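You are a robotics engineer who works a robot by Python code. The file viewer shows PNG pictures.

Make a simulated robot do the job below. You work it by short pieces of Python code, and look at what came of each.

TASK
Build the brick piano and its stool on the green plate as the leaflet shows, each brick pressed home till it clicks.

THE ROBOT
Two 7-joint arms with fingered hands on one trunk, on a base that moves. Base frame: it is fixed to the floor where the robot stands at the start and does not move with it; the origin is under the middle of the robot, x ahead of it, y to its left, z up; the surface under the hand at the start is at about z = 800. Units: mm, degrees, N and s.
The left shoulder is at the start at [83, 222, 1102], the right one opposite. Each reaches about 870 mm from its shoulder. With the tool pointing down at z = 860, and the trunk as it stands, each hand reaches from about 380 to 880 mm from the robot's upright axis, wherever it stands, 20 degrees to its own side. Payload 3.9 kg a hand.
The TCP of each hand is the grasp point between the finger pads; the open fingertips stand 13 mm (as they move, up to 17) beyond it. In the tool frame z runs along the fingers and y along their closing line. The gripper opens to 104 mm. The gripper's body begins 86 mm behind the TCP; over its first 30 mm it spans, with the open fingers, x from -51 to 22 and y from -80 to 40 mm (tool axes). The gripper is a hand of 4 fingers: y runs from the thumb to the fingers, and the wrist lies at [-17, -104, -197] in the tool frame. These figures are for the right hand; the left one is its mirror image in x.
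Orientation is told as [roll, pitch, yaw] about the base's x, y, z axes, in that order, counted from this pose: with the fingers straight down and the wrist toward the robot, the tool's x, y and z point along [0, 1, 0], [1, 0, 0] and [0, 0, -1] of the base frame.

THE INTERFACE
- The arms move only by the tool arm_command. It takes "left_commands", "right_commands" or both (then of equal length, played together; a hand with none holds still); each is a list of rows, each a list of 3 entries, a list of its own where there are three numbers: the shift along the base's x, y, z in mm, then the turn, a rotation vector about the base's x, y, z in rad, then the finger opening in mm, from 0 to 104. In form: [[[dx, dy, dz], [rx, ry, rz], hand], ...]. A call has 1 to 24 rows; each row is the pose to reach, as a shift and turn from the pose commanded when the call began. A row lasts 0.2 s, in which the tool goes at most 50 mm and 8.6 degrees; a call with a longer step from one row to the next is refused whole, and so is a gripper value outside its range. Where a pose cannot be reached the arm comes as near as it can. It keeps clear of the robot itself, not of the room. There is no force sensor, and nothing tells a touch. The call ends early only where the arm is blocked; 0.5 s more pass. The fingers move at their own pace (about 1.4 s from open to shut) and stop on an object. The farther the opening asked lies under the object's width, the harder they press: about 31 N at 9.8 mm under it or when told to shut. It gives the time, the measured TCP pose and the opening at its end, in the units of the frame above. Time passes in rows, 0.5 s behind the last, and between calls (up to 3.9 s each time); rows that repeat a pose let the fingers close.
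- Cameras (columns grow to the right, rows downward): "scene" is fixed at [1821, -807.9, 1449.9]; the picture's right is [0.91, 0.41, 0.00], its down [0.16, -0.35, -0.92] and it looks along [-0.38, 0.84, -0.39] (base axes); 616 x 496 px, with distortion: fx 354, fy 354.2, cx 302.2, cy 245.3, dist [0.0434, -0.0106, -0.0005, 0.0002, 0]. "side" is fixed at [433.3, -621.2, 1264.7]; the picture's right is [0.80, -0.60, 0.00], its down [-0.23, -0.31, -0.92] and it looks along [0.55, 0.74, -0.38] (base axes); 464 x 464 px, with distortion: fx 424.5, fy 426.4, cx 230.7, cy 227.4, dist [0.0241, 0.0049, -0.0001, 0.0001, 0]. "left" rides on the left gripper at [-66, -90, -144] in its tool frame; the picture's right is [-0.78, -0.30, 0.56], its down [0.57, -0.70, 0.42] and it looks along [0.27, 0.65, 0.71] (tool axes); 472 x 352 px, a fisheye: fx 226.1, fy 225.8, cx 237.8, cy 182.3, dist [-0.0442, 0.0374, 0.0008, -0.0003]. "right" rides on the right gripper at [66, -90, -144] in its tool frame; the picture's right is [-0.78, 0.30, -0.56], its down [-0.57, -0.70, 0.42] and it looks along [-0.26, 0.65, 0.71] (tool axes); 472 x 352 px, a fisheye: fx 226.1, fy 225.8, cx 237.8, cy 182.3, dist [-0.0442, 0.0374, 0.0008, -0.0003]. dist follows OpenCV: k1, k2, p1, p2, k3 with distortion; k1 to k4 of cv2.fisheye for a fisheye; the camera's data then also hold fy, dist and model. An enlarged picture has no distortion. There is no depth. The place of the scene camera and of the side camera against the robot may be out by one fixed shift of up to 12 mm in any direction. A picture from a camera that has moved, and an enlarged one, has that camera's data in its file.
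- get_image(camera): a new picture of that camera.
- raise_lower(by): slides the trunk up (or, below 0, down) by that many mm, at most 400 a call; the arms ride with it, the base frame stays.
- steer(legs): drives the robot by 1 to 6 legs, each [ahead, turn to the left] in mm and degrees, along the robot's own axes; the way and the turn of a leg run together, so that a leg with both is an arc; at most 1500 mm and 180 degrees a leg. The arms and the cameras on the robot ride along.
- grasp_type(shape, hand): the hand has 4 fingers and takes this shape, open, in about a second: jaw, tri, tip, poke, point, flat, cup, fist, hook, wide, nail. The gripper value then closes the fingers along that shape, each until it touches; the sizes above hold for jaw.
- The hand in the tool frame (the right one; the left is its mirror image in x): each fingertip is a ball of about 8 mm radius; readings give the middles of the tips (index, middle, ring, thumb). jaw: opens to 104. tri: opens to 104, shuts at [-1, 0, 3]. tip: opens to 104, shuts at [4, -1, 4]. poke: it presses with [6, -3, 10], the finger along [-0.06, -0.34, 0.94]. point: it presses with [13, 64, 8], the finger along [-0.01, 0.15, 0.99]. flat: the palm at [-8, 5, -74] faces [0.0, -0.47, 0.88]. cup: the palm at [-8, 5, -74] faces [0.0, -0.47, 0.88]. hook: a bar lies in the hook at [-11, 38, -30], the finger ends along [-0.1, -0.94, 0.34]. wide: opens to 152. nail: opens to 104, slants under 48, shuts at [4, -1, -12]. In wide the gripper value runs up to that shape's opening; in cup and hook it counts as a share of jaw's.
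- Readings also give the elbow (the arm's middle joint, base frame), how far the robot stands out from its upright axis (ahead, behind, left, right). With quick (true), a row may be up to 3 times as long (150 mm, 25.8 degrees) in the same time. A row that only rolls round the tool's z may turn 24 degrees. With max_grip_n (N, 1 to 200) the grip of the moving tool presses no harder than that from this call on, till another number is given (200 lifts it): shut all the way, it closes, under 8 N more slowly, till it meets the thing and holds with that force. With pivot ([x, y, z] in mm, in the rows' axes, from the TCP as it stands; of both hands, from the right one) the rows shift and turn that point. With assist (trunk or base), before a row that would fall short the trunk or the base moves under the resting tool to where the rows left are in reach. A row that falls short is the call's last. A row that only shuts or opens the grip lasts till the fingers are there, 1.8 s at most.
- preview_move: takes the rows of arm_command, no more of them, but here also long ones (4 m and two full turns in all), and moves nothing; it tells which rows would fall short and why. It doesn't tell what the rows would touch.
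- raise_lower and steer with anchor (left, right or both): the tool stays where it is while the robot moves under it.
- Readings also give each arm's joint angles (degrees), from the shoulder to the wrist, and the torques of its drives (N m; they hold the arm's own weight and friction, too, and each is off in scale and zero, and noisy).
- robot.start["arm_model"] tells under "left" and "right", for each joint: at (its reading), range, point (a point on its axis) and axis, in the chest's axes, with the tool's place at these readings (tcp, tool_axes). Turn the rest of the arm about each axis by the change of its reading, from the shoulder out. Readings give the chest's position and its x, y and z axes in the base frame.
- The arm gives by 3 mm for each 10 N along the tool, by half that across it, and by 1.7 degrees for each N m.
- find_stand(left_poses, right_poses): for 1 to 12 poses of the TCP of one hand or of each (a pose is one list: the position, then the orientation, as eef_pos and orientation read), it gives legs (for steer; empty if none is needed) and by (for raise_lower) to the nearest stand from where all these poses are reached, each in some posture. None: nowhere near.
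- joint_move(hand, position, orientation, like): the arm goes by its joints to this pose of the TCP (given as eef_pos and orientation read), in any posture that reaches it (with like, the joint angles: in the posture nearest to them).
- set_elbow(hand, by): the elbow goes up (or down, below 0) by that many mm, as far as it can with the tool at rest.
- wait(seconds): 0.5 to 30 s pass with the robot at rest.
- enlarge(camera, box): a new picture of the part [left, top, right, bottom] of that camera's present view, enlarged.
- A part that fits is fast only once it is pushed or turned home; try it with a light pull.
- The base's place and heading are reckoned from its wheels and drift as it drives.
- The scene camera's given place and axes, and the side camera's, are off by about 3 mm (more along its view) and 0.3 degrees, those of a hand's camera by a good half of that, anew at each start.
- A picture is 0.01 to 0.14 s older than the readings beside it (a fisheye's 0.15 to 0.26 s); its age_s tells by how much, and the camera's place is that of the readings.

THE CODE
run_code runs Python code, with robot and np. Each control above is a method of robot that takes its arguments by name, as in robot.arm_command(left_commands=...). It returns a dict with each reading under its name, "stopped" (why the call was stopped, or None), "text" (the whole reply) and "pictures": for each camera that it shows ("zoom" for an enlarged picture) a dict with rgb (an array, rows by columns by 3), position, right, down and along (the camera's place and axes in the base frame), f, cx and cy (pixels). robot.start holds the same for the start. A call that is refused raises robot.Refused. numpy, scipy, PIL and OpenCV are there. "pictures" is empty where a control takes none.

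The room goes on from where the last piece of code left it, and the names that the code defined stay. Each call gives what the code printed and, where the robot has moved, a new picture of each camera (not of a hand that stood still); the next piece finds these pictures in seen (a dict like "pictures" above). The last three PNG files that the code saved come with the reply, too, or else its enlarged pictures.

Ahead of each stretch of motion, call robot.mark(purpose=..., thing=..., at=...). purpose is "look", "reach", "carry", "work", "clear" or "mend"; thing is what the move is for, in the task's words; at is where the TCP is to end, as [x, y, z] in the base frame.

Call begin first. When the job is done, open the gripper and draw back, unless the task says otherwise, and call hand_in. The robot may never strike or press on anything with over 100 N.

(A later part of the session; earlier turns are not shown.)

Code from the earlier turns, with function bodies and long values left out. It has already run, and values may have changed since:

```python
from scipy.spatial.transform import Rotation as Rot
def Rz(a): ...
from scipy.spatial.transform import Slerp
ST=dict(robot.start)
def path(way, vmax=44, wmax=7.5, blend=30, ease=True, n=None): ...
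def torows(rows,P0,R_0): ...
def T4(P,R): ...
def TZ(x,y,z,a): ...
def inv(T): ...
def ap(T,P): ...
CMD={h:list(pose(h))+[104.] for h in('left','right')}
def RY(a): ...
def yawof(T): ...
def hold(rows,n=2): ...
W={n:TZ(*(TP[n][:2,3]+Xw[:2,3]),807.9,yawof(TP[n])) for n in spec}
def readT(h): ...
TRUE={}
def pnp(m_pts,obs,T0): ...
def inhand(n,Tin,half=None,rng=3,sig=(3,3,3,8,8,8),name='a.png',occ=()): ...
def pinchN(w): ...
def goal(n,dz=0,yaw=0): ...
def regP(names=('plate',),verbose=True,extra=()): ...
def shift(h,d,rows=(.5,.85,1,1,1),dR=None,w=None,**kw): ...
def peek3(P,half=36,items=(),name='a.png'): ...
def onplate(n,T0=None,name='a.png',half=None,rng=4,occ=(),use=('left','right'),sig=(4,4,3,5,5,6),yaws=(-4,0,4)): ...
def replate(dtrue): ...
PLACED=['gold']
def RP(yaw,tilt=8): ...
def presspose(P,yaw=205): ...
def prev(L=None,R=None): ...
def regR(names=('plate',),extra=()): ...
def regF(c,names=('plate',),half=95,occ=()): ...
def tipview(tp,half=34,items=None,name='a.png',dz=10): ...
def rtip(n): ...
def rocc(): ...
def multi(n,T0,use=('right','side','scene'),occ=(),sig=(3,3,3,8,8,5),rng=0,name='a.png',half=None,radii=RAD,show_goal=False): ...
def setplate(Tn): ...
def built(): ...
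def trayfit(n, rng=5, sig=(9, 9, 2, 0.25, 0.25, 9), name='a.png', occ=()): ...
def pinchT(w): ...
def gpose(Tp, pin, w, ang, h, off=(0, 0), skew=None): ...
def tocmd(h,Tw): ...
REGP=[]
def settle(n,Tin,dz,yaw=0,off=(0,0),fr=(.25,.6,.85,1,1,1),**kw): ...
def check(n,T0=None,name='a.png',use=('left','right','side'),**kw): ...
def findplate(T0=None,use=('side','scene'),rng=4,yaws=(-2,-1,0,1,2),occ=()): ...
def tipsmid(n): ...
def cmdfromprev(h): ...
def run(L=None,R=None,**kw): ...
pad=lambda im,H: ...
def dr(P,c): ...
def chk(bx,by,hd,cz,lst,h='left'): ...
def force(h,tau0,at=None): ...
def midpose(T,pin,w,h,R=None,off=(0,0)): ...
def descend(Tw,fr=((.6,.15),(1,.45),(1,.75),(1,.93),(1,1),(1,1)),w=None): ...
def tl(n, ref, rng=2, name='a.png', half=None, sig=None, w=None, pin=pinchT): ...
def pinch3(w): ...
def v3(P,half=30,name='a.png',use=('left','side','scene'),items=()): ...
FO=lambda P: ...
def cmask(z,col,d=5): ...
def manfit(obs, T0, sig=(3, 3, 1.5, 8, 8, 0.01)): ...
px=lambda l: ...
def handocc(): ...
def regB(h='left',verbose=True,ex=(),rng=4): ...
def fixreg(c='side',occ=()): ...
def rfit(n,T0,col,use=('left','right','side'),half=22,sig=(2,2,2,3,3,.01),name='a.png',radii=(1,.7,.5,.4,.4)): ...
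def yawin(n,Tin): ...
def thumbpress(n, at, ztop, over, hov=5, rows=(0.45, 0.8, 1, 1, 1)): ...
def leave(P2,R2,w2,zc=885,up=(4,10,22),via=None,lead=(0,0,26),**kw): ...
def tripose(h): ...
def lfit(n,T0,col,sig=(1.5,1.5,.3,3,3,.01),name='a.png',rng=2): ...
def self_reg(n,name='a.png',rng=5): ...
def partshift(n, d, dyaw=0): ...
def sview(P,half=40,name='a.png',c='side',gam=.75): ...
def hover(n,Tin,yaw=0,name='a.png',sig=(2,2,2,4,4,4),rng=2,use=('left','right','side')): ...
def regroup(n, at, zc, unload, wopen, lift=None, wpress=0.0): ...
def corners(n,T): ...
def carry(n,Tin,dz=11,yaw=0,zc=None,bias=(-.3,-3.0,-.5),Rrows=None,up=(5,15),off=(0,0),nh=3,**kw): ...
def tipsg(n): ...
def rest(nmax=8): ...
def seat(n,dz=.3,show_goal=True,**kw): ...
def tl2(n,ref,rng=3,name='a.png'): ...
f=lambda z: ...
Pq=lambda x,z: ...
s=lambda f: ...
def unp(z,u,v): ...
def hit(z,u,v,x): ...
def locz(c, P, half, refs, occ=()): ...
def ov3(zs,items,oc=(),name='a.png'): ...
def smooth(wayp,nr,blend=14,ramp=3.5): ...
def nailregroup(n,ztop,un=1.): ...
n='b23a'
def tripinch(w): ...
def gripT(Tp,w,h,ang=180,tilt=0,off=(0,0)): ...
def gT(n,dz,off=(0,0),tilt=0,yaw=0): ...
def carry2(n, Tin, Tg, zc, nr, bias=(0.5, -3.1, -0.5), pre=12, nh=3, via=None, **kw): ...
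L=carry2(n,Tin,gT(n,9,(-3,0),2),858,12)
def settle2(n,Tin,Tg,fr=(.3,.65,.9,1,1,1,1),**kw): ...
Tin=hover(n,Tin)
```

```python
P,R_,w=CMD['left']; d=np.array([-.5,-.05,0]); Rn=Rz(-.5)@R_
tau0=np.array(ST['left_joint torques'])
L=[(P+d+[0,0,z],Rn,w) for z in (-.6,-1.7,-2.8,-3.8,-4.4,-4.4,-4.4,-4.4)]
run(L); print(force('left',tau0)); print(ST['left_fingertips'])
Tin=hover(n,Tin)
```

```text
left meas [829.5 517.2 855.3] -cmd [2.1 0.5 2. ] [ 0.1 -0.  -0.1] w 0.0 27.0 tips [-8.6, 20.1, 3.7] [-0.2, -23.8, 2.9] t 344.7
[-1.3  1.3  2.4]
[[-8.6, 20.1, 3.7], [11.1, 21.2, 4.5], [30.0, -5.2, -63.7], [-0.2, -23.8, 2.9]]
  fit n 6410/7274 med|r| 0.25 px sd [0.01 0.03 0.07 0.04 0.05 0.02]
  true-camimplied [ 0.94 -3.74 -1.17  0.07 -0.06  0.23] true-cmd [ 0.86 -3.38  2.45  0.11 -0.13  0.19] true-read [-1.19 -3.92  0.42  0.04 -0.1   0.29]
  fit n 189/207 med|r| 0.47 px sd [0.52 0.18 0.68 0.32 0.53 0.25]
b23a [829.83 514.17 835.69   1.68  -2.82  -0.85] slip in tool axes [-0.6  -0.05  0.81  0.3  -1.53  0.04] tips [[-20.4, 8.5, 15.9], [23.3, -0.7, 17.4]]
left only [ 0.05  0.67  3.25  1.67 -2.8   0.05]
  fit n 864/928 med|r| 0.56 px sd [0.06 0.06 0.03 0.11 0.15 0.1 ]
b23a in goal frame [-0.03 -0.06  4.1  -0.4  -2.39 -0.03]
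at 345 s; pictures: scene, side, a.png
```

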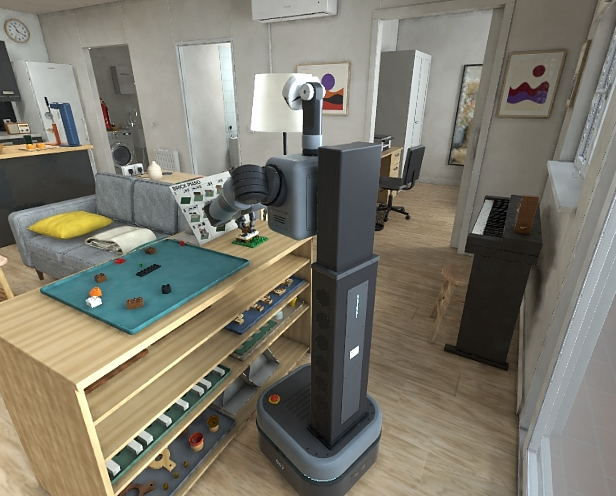

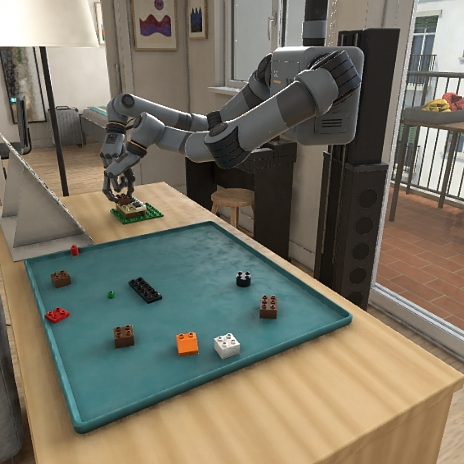

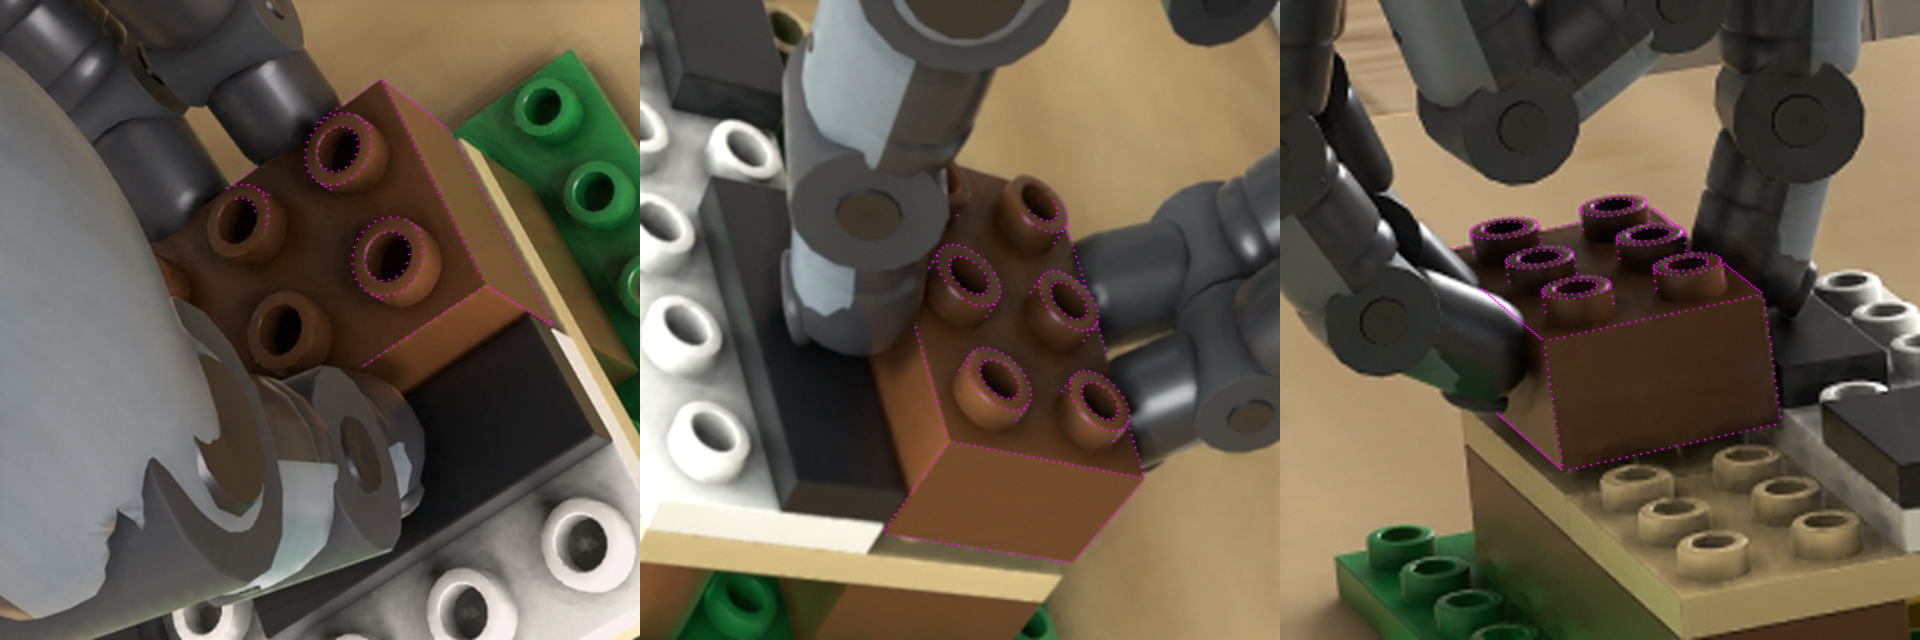

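```python
def regroup2(n,at,zc,unload,wopen,R2=None,nh=3,bias=(.7,-3.3,-.3)):
    P,R_,w=CMD['left']; R2=RY(yawof(goal(n))+180) if R2 is None else R2
    Pp=ap(goal(n),[at[0],at[1],zc])-np.array(bias); d=Pp-P; z=d[2]; print('d',d.round(1))
    sl=Slerp([0,1],Rot.from_matrix([R_,R2])); s=lambda f,zz:P+[d[0]*f,d[1]*f,zz]; r=lambda f:sl(f).as_matrix()
    return [(s(0,unload*.8),R_,w),(s(0,unload),R_,wopen*.85),(s(0,unload),R_,wopen),(s(0,unload+4),R_,wopen),(s(0,unload+(z-unload)*.7),r(.3),wopen),(s(.3,z+1),r(.7),wopen*.5),(s(.8,z+1.5),R2,0.),(s(1,z+.5),R2,0.)]+[(s(1,z),R2,0.)]*nh
L=regroup2(n,(1,0),40.7,1.6,40,nh=4); assert prev(L)
robot.mark(purpose='work',thing='brown 2x3 brick',at=[float(x) for x in L[-1][0]-[0,0,6]])
run(L,max_grip_n=10)
T=check(n,goal(n,3.2),sig=(1,1,3,3,3,1)); t=tipsg(n)
```

```text
d [ 2.6  0.1 20.2]
every row is in reach
left meas [830.1 518.3 874.1] -cmd [0.1 1.5 0.7] [-0.  -0.1  0. ] w 0.0 0.1 tips [-7.2, 5.1, 3.8] [0.3, -8.1, 2.9] t 348.4
  fit n 7307/8068 med|r| 0.27 px sd [0.02 0.03 0.06 0.04 0.04 0.02]
  true-camimplied [ 0.51 -3.88 -0.42  0.1   0.01  0.24] true-cmd [ 0.08 -3.26  0.14 -0.01 -0.2   0.28] true-read [ 0.03 -4.79 -0.52 -0.01 -0.1   0.28]
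  fit n 809/872 med|r| 0.58 px sd [0.06 0.06 0.03 0.11 0.14 0.09]
b23a in goal frame [ 0.08 -0.01  4.04 -0.55 -3.02 -0.05]
  tips in goal frame [[-4.7, 7.2, 37.3], [8.5, -0.2, 38.3]]
tips [[-4.7, 7.2, 37.3], [-3.6, -11.1, 36.8], [8.5, -0.2, 38.3]] mean [ 0.  -1.4 37.5]
at 348 s; pictures: scene, left, side, a.png
```

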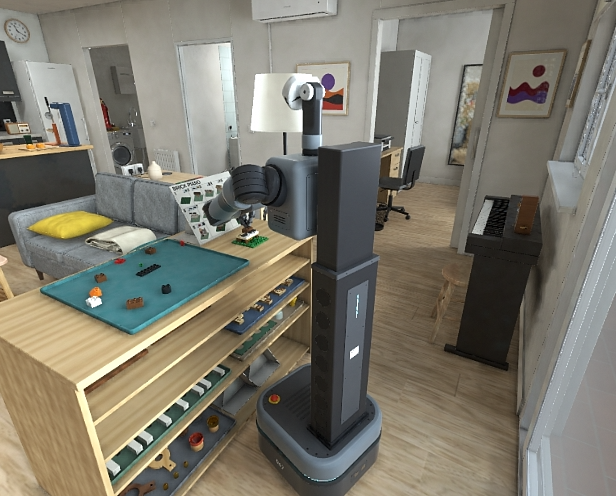

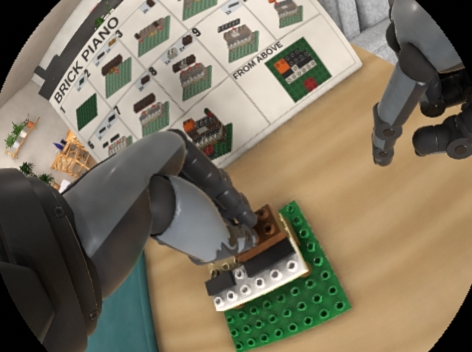

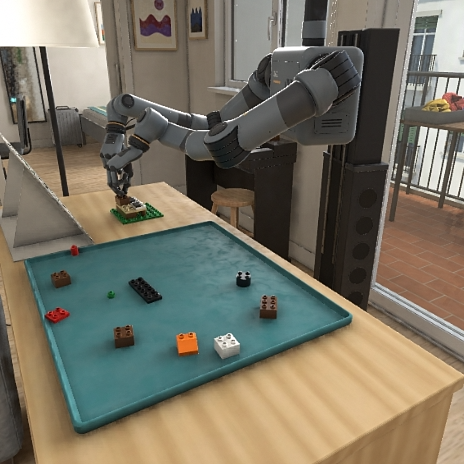

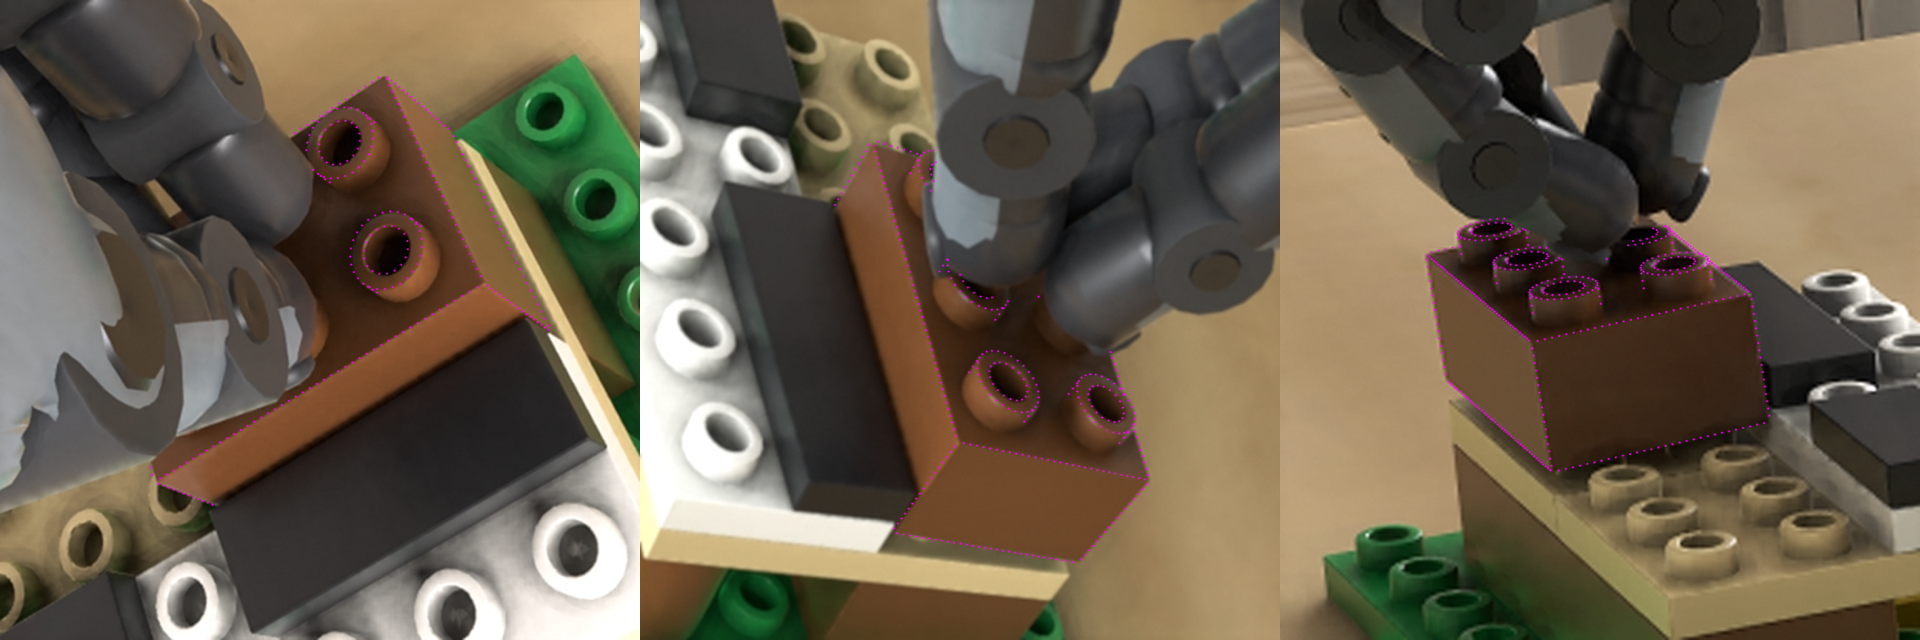

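```python
P,R_,w=CMD['left']; tau0=np.array(ST['left_joint torques'])
L=[(P+[0,.7,-z],R_,w) for z in (1.5,3.5,5.5,7,7,7,7)]
run(L); print(force('left',tau0))
T=check(n,goal(n,3.2),sig=(1,1,3,3,3,1)); t=tipsg(n); print(corners(n,T))
```

```text
left meas [829.1 517.6 870.1] -cmd [-0.9  0.1  3.7] [0.2 0.2 0. ] w 0.0 0.1 tips [-6.9, 3.9, 3.9] [0.6, -6.7, 1.7] t 349.9
[-0.6 -0.6  6.7]
  fit n 7456/8135 med|r| 0.28 px sd [0.02 0.03 0.06 0.04 0.04 0.02]
  true-camimplied [ 0.18 -3.88 -1.09  0.15  0.04  0.25] true-cmd [ 0.38 -2.98  3.81  0.18  0.08  0.33] true-read [ 1.33 -3.1   0.15 -0.02 -0.12  0.32]
  fit n 809/869 med|r| 0.60 px sd [0.06 0.07 0.03 0.12 0.15 0.09]
b23a in goal frame [ 0.08 -0.05  3.21 -1.25 -0.27 -0.1 ]
  tips in goal frame [[-3.3, 7.9, 33.9], [7.4, 0.5, 36.1]]
tips [[-3.3, 7.9, 33.9], [0.0, -9.8, 35.5], [7.4, 0.5, 36.1]] mean [ 1.4 -0.5 35.2]
{'front-right': 2.76, 'front-left': 3.81, 'back-right': 2.61, 'back-left': 3.66}
at 350 s; pictures: scene, left, side, a.png
```

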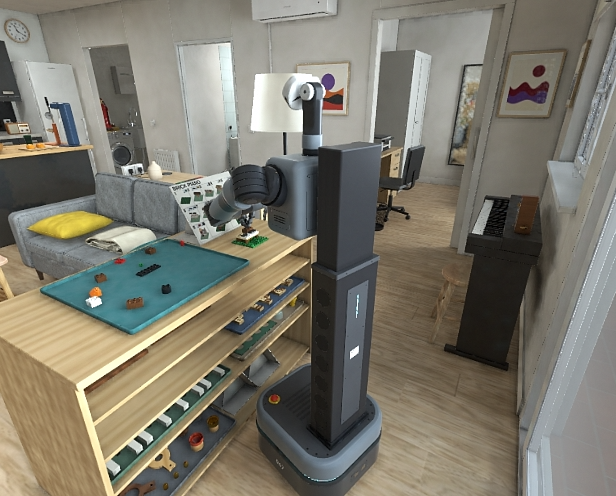

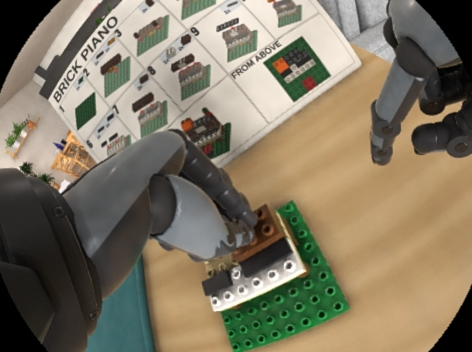

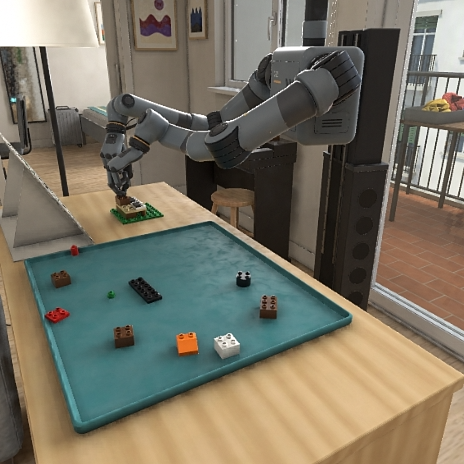

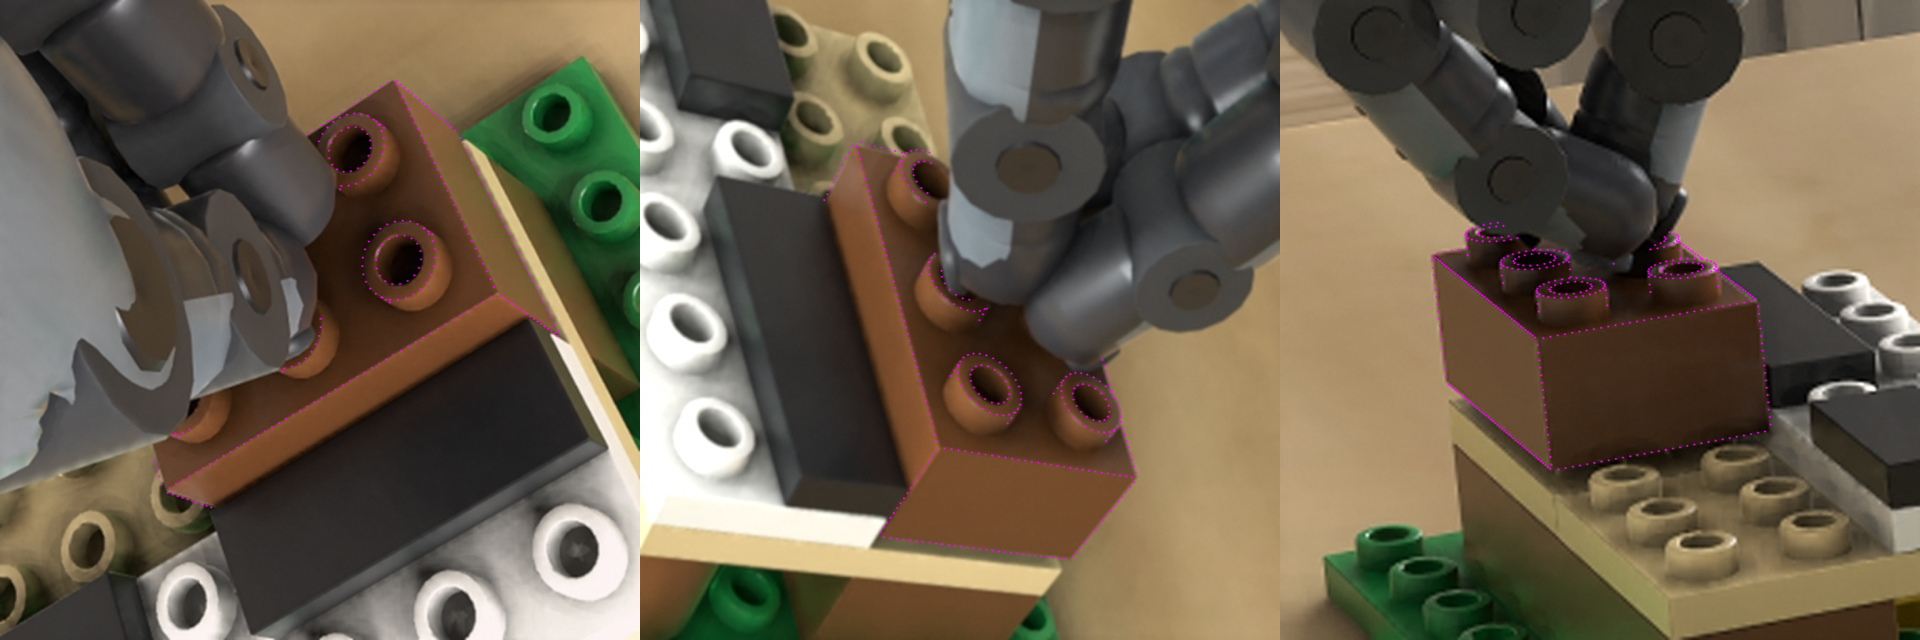

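```python
P,R_,w=CMD['left']
L=[(P+[-.3,-.7,-z],R_,w) for z in (3,6.5,10,13,15,15,15,15)]
run(L); print(force('left',tau0))
T=seat(n)
```

```text
left meas [830.7 519.1 868.8] -cmd [ 1.   2.3 17.4] [ 0.7  0.5 -0.1] w 0.0 0.1 tips [-6.9, 3.9, 3.9] [-0.7, -5.8, 2.1] t 351.6
[ 1.8 -4.3 26.9]
  fit n 6506/6779 med|r| 0.61 px sd [0.03 0.04 0.01 0.01 0.01 0.04]
plate [861.3  489.34 800.47   0.01  -0.02  -1.01] moved [-0.1   0.34  0.02 -0.   -0.   -0.11]
  fit n 7333/8057 med|r| 0.28 px sd [0.02 0.03 0.06 0.04 0.04 0.02]
  true-camimplied [ 0.6  -2.33 -2.82  0.11  0.06  0.19] true-cmd [ 0.71 -2.31 15.59  0.71  0.45  0.17] true-read [-0.24 -4.64 -1.77  0.01 -0.04  0.27]
  fit n 753/808 med|r| 0.56 px sd [0.07 0.06 0.04 0.12 0.15 0.09]
b23a in goal frame [ 0.17 -0.13  0.05 -0.2  -0.73  0.03]
  tips in goal frame [[-3.2, 7.5, 30.8], [6.5, 1.3, 32.4]]
tips [[-3.2, 7.5, 30.8], [0.1, -10.2, 32.1], [6.5, 1.3, 32.4]] mean [ 1.1 -0.4 31.8]
{'front-right': 0.17, 'front-left': 0.33, 'back-right': -0.24, 'back-left': -0.08}
at 352 s; pictures: scene, left, side, a.png
```

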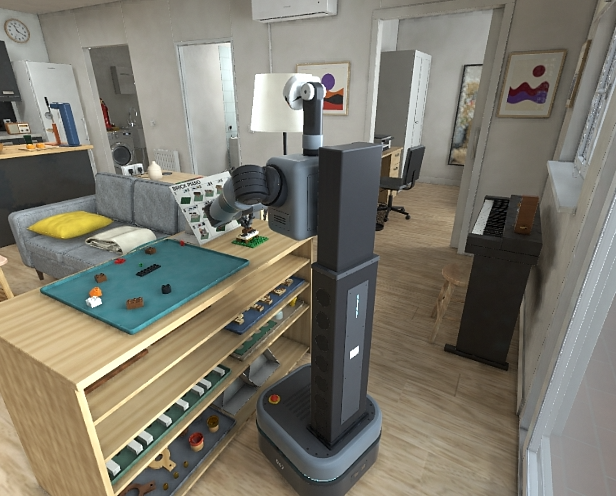

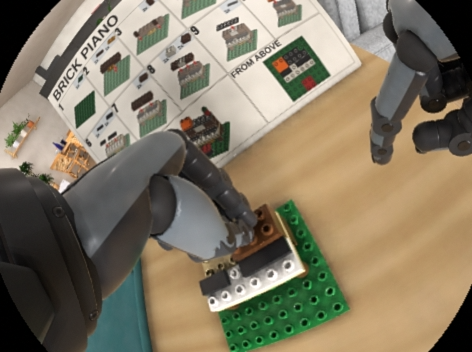

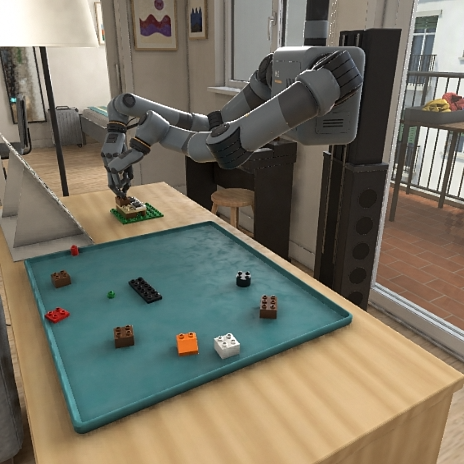

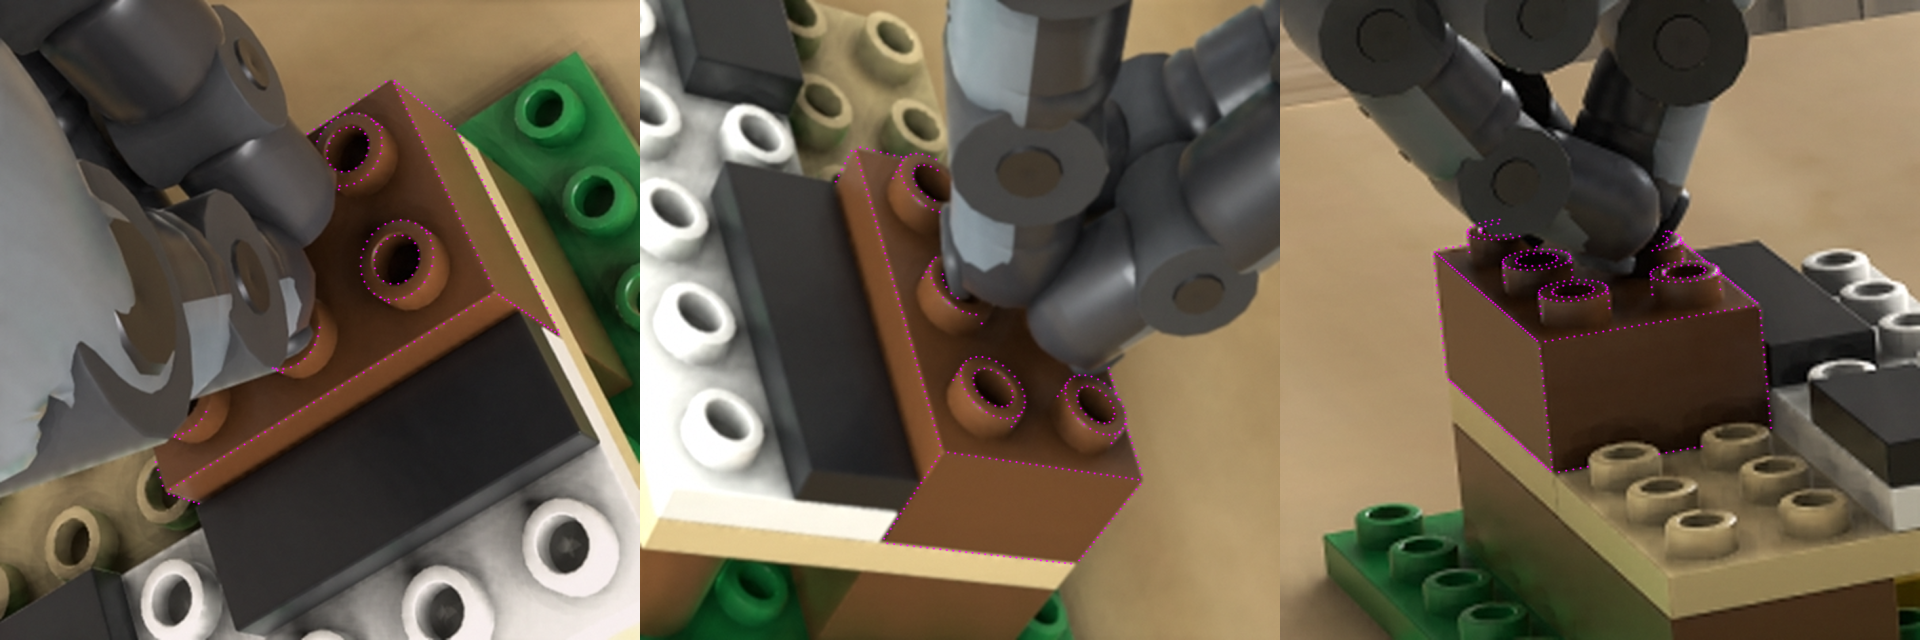

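```python
PLACED.append(n); W[n]=goal(n); REGP.append(n)
n='b23b'
def pv(T,h='left',w=42):
    P,R_,_=CMD[h]; mid=(P+T[:3,3])/2; mid[2]=890
    L=[(P+[0,0,40],R_,w),(T[:3,3]+[0,0,40],T[:3,:3],w),(T[:3,3],T[:3,:3],w)]
    return robot.preview_move(**{h+'_commands':torows(L,P,R_)})['text']
for ang in(180,270):
    Tg=gripT(W[n],42,17.2,ang=ang,tilt=2); print(ang,pv(Tg)[:900]); print()
Tg=gripT(W[n],42,17.2,tilt=2)
print(robot.find_stand(left_poses=[[*map(float,Tg[:3,3]),0,0,141.2]])['text'][:500])
```

```text
180 every row is in reach
left fingertips at the last pose, as now bent (base frame): [[872.0, -156.0, 824.0], [863.0, -172.0, 826.0], [854.0, -190.0, 893.0], [875.0, -168.0, 827.0]]

270 every row is in reach
left fingertips at the last pose, as now bent (base frame): [[863.0, -166.0, 824.0], [879.0, -175.0, 826.0], [896.0, -185.0, 893.0], [874.0, -164.0, 827.0]]

legs: []
by: 0.0
at 352 s; pictures: scene, side
```

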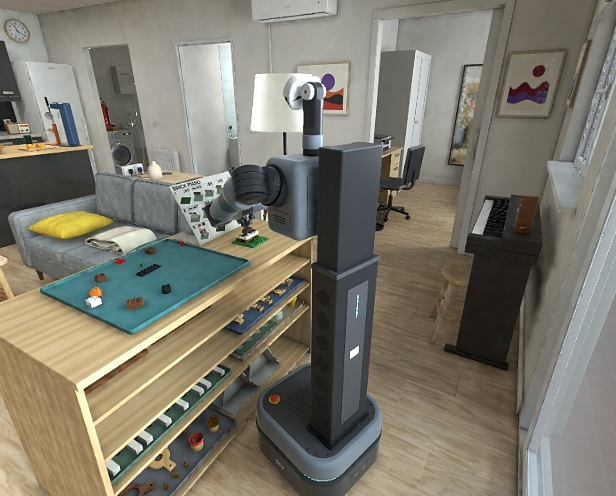

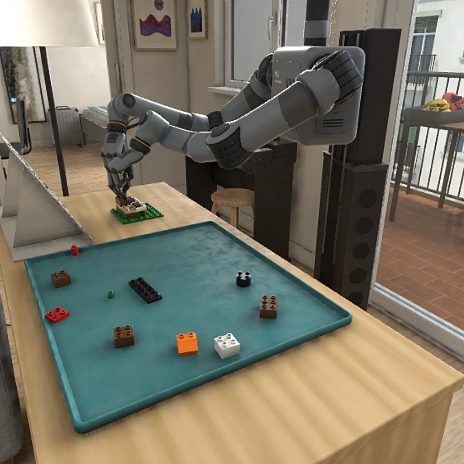

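```python
def goto_hover(n,Tg,wo,hh=20,zc=890,up=(8,17,26),bias=(.4,-.8,-.3),nr=None,nh=3,via=None):
    P,R_,w=CMD['left']; P2=Tg[:3,3]+[0,0,hh]-np.array(bias); R2=Tg[:3,:3]
    L=[(P+[0,0,z],R_,w) for z in up]; P1=L[-1][0]; u=(P2-P)*[1,1,0]; D=np.linalg.norm(u); u/=D; zc=max(zc,P1[2]+10)
    sl=Slerp([0,1],Rot.from_matrix([R_,R2]))
    pts=[(P1,R_,w),(np.r_[(P+u*15)[:2],zc],sl(.02).as_matrix(),w)]+(via or [])+[(np.r_[(P2-u*45)[:2],P2[2]+22],sl(.97).as_matrix(),wo),(P2,R2,wo)]
    L+=path(pts,blend=20,vmax=47.5,wmax=8.1)
    L=hold(L,nh); print(len(L),[np.round(l[0]).tolist() for l in L[:6]+L[-7:-2]]); return L
Tg=T4(ap(W[n],[0,0,17.6])-Tg[:3,:3]@np.array([.4,-1.2,3.5]),Tg[:3,:3]); R2=Tg[:3,:3]
L=goto_hover(n,Tg,42.,nh=2); assert prev(L)
```

```text
22 [[830.0, 517.0, 859.0], [830.0, 517.0, 868.0], [830.0, 517.0, 877.0], [831.0, 499.0, 887.0], [833.0, 456.0, 889.0], [836.0, 412.0, 887.0], [863.0, -32.0, 874.0], [865.0, -77.0, 873.0], [868.0, -120.0, 869.0], [870.0, -153.0, 855.0], [871.0, -165.0, 849.0]]
every row is in reach
at 352 s; pictures: scene, side
```

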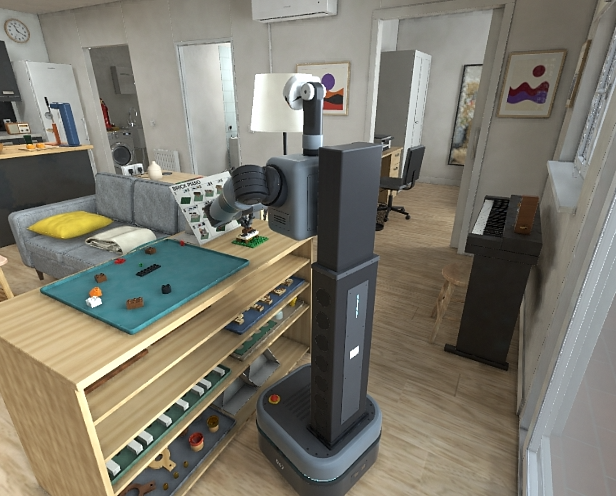

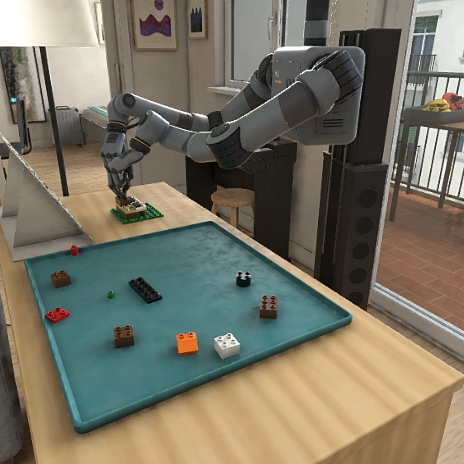

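```python
L=goto_hover(n,Tg,42.,up=(9,19,31),zc=895,nh=3); assert len(L)<=24 and prev(L)
robot.mark(purpose='reach',thing='second brown 2x3 brick',at=[float(x) for x in Tg[:3,3]])
run(L)
print(ST['left_fingertips'],ST['left_joint angles'])
Tt=self_reg(n,rng=6)
```

```text
23 [[830.0, 517.0, 860.0], [830.0, 517.0, 870.0], [830.0, 517.0, 882.0], [831.0, 499.0, 892.0], [833.0, 456.0, 893.0], [836.0, 412.0, 892.0], [865.0, -77.0, 873.0], [868.0, -120.0, 869.0], [870.0, -153.0, 855.0], [871.0, -165.0, 849.0], [871.0, -165.0, 849.0]]
every row is in reach
left meas [ 870.2 -162.9  849.7] -cmd [-0.6  1.8  0.4] [-0.1 -0.3  0.2] w 42.0 41.4 tips [-9.2, 27.6, 4.3] [-0.1, -29.5, 2.7] t 356.7
[[-9.2, 27.6, 4.3], [11.3, 29.6, 3.9], [29.8, -7.0, -53.6], [-0.1, -29.5, 2.7]] [70.6, 124.2, -130.8, 108.2, 0.5, 20.5, 71.6]
  fit n 279/288 med|r| 0.42 px sd [0.2  0.07 0.37 0.17 0.18 0.17]
  true-camimplied [ 0.05 -0.8   0.98  0.04  0.16  0.09] true-cmd [ 0.43  0.4   0.72 -0.05 -0.19  0.4 ] true-read [ 1.   -1.43  0.28  0.06  0.11  0.19]
tips in part frame [[-29.5, 10.4, 36.7], [-31.4, -10.1, 37.0], [27.5, 1.7, 40.5]]
at 357 s; pictures: scene, left, side, a.png
```

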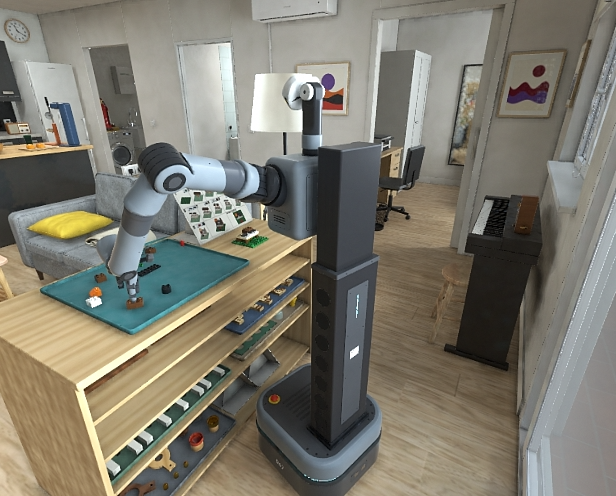

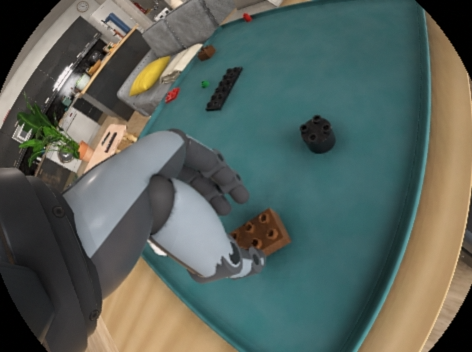

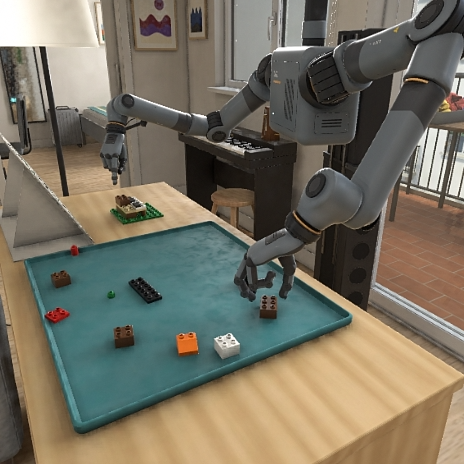

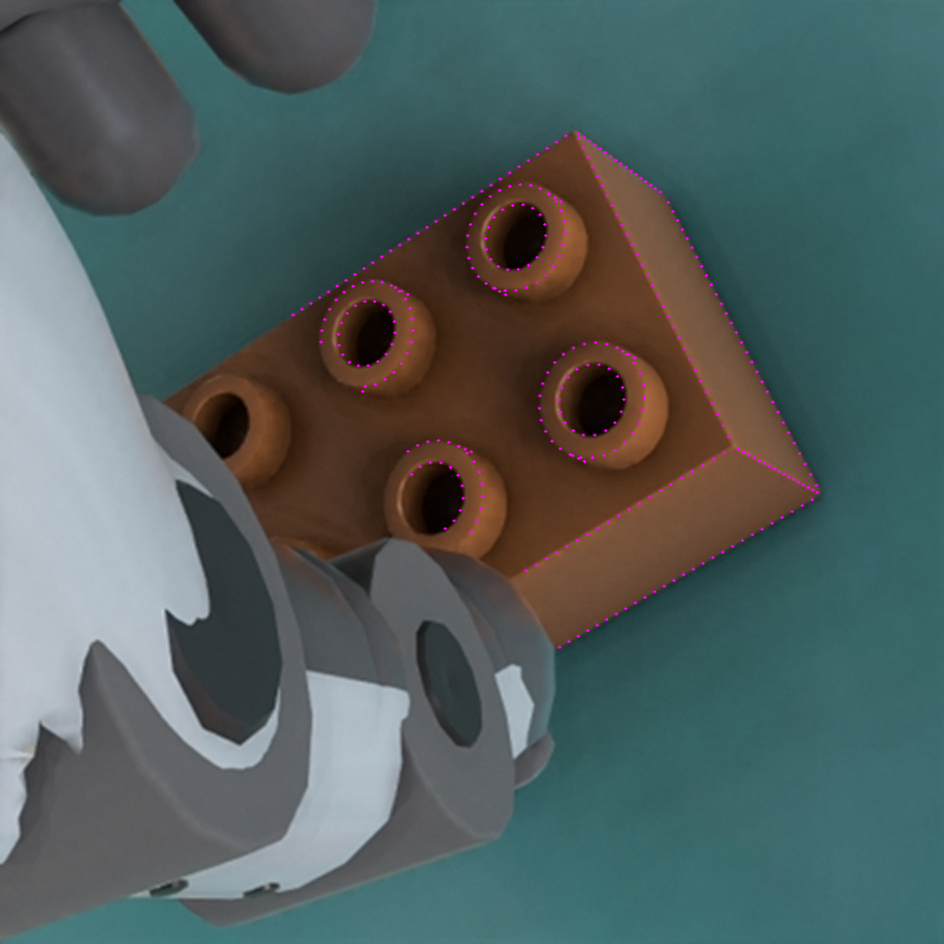

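```python
Tg=T4(ap(W[n],[0,0,17.9])-R2@np.array([.4,-.6,3.5]),R2)
L=descend(Tg,fr=((.7,.2),(1,.55),(1,.85),(1,1),(1,1)))
L=[(p+[0,0,.5*min(1,(i+1)/4)],r,w) for i,(p,r,w) in enumerate(L)]
L+=[L[-1]]*2
assert prev(L); run(L)
Tt=self_reg(n,name=None)
```

```text
step [  0.4  -1.6 -20.7]
every row is in reach
left meas [ 870.5 -165.3  828.5] -cmd [-0.7  1.  -0.6] [0.3 0.1 0. ] w 42.0 41.4 tips [-9.2, 27.6, 4.3] [-0.1, -29.5, 2.7] t 358.2
  fit n 252/260 med|r| 0.37 px sd [0.23 0.08 0.34 0.18 0.18 0.18]
  true-camimplied [ 1.   -1.89  0.09  0.07  0.11  0.21] true-cmd [ 0.89 -0.32 -0.17  0.16  0.26  0.34] true-read [ 1.6  -1.32  0.39 -0.12  0.2   0.33]
tips in part frame [[-27.4, 9.3, 15.9], [-29.4, -11.2, 16.3], [29.7, 0.2, 19.1]]
at 358 s; pictures: scene, left, side, 1708_zoom.png
```

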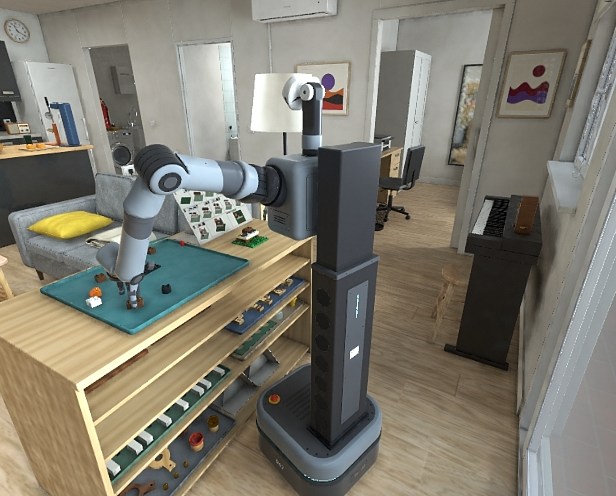

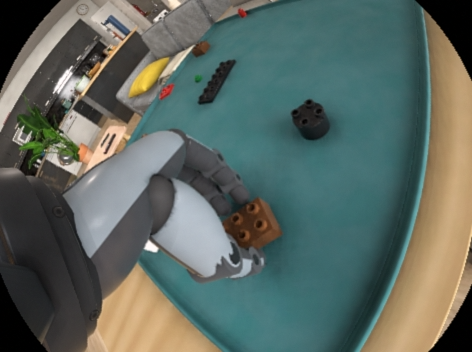

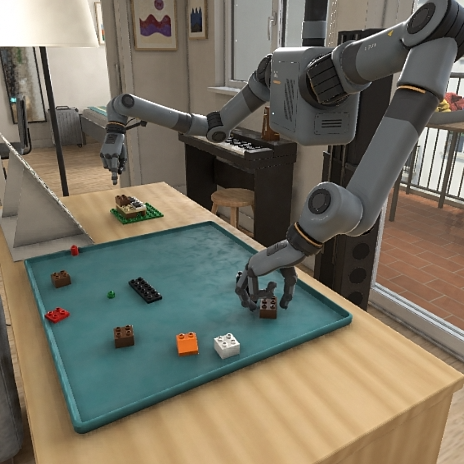

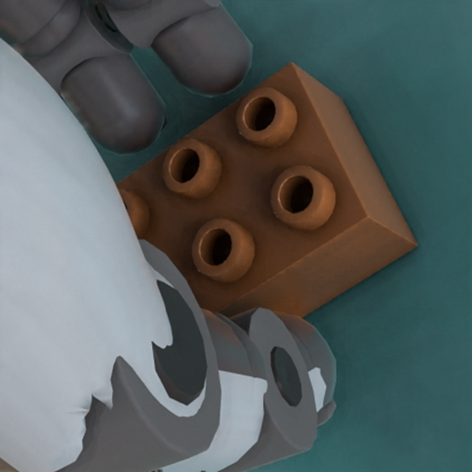

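```python
def grab(n,thing,f=7,rows=6,lift=(3,9,16,20,20,20,20),name='a.png'):
    TinA=inv(TRUE['left'])@W[n]; P,R_,w=CMD['left']; b=TRUE['left']@inv(readT('left'))
    run([(P,R_,0.)]*rows,max_grip_n=f)
    robot.mark(purpose='carry',thing=thing,at=[float(x) for x in (goal(n,3)@inv(TinA))[:3,3]])
    run([(P+[0,0,z],R_,0.) for z in lift]); print(ST['left_fingertips'])
    TRUE['left']=b@readT('left'); return inhand(n,TinA,name=name)
Tin=grab(n,'second brown 2x3 brick')
L=carry2(n,Tin,gT(n,9,(-3,-4),2),860,21); prev(L)
```

```text
left meas [ 870.4 -165.6  828.4] -cmd [-0.8  0.7 -0.7] [0.3 0.1 0. ] w 0.0 28.7 tips [-9.6, 21.2, 3.6] [-0.1, -23.6, 3.1] t 360.2
left meas [ 870.6 -166.3  846.7] -cmd [-0.6  0.  -2.4] [0.3 0.1 0. ] w 0.0 28.7 tips [-9.6, 21.2, 3.6] [-0.1, -23.6, 3.1] t 361.7
[[-9.6, 21.2, 3.6], [11.0, 20.7, 4.0], [30.1, -5.3, -64.0], [-0.1, -23.6, 3.1]]
  fit n 215/221 med|r| 0.28 px sd [0.26 0.11 0.42 0.25 0.26 0.19]
b23b [ 872.04 -167.48  826.34    0.54   -0.89  -38.87] slip in tool axes [-0.06  0.15 -0.24  0.89 -0.54  0.07] tips [[-20.6, 9.8, 16.8], [24.2, 0.3, 17.9]]
21 [[836.0, 316.0, 880.0], [833.0, 351.0, 881.0], [831.0, 386.0, 881.0], [828.0, 422.0, 881.0], [826.0, 453.0, 880.0], [825.0, 465.0, 869.0], [825.0, 465.0, 863.0]] max step 35.4 2.3
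every row is in reach
at 362 s; pictures: scene, left, side, a.png
```

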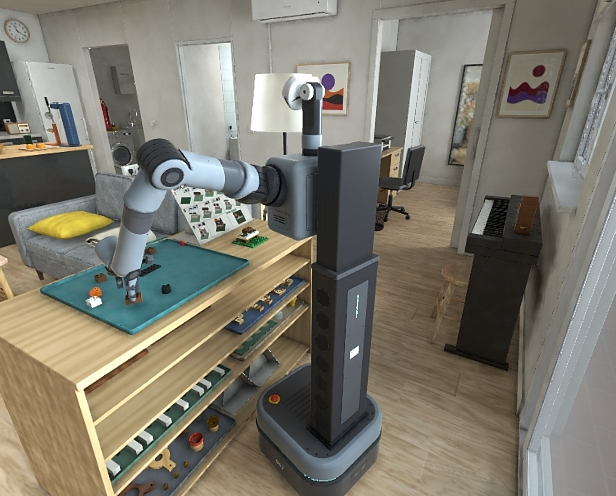

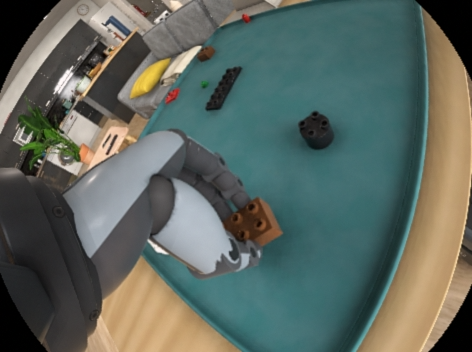

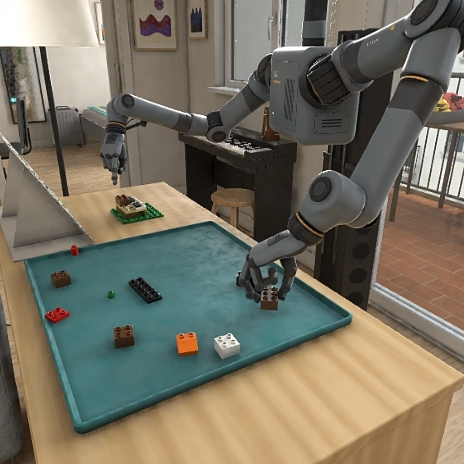

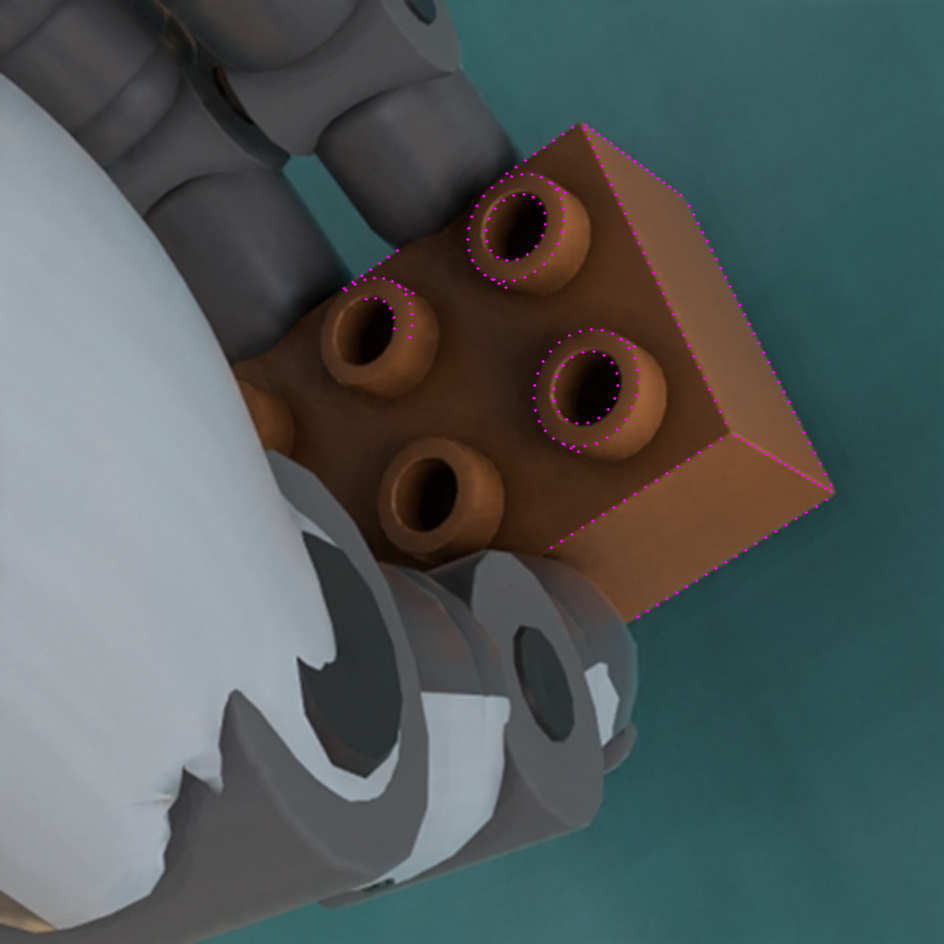

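```python
run(L)
print(ST['left_fingertips'])
Tin=hover(n,Tin)
```

```text
left meas [825.5 465.9 860.7] -cmd [ 0.4  0.6 -2. ] [ 0.4 -0.2  0.1] w 0.0 28.2 tips [-9.6, 21.2, 3.6] [-1.1, -22.5, 2.1] t 366.6
[[-9.6, 21.2, 3.6], [11.0, 20.7, 4.0], [29.9, -3.6, -64.2], [-1.1, -22.5, 2.1]]
  fit n 8689/9716 med|r| 0.28 px sd [0.01 0.01 0.05 0.03 0.04 0.02]
  true-camimplied [ 0.13 -3.8  -0.15  0.28 -0.05  0.09] true-cmd [ 0.41 -2.8  -1.37  0.48 -0.15  0.19] true-read [ 0.04 -3.39  0.63  0.08  0.01  0.13]
  fit n 189/210 med|r| 0.29 px sd [0.29 0.14 0.49 0.28 0.31 0.2 ]
b23b [825.77 462.28 840.48  -0.71  -1.79   0.21] slip in tool axes [ 0.16  0.09  0.1  -0.65  1.19 -1.41] tips [[-20.5, 10.1, 16.9], [23.0, 0.5, 19.3]]
left only [-3.03 -3.67  8.03 -0.72 -1.77  1.23]
  fit n 830/940 med|r| 0.56 px sd [0.06 0.05 0.03 0.1  0.15 0.09]
b23b in goal frame [-2.46 -3.3   9.13 -0.61 -1.42  1.34]
at 367 s; pictures: scene, left, side, a.png
```

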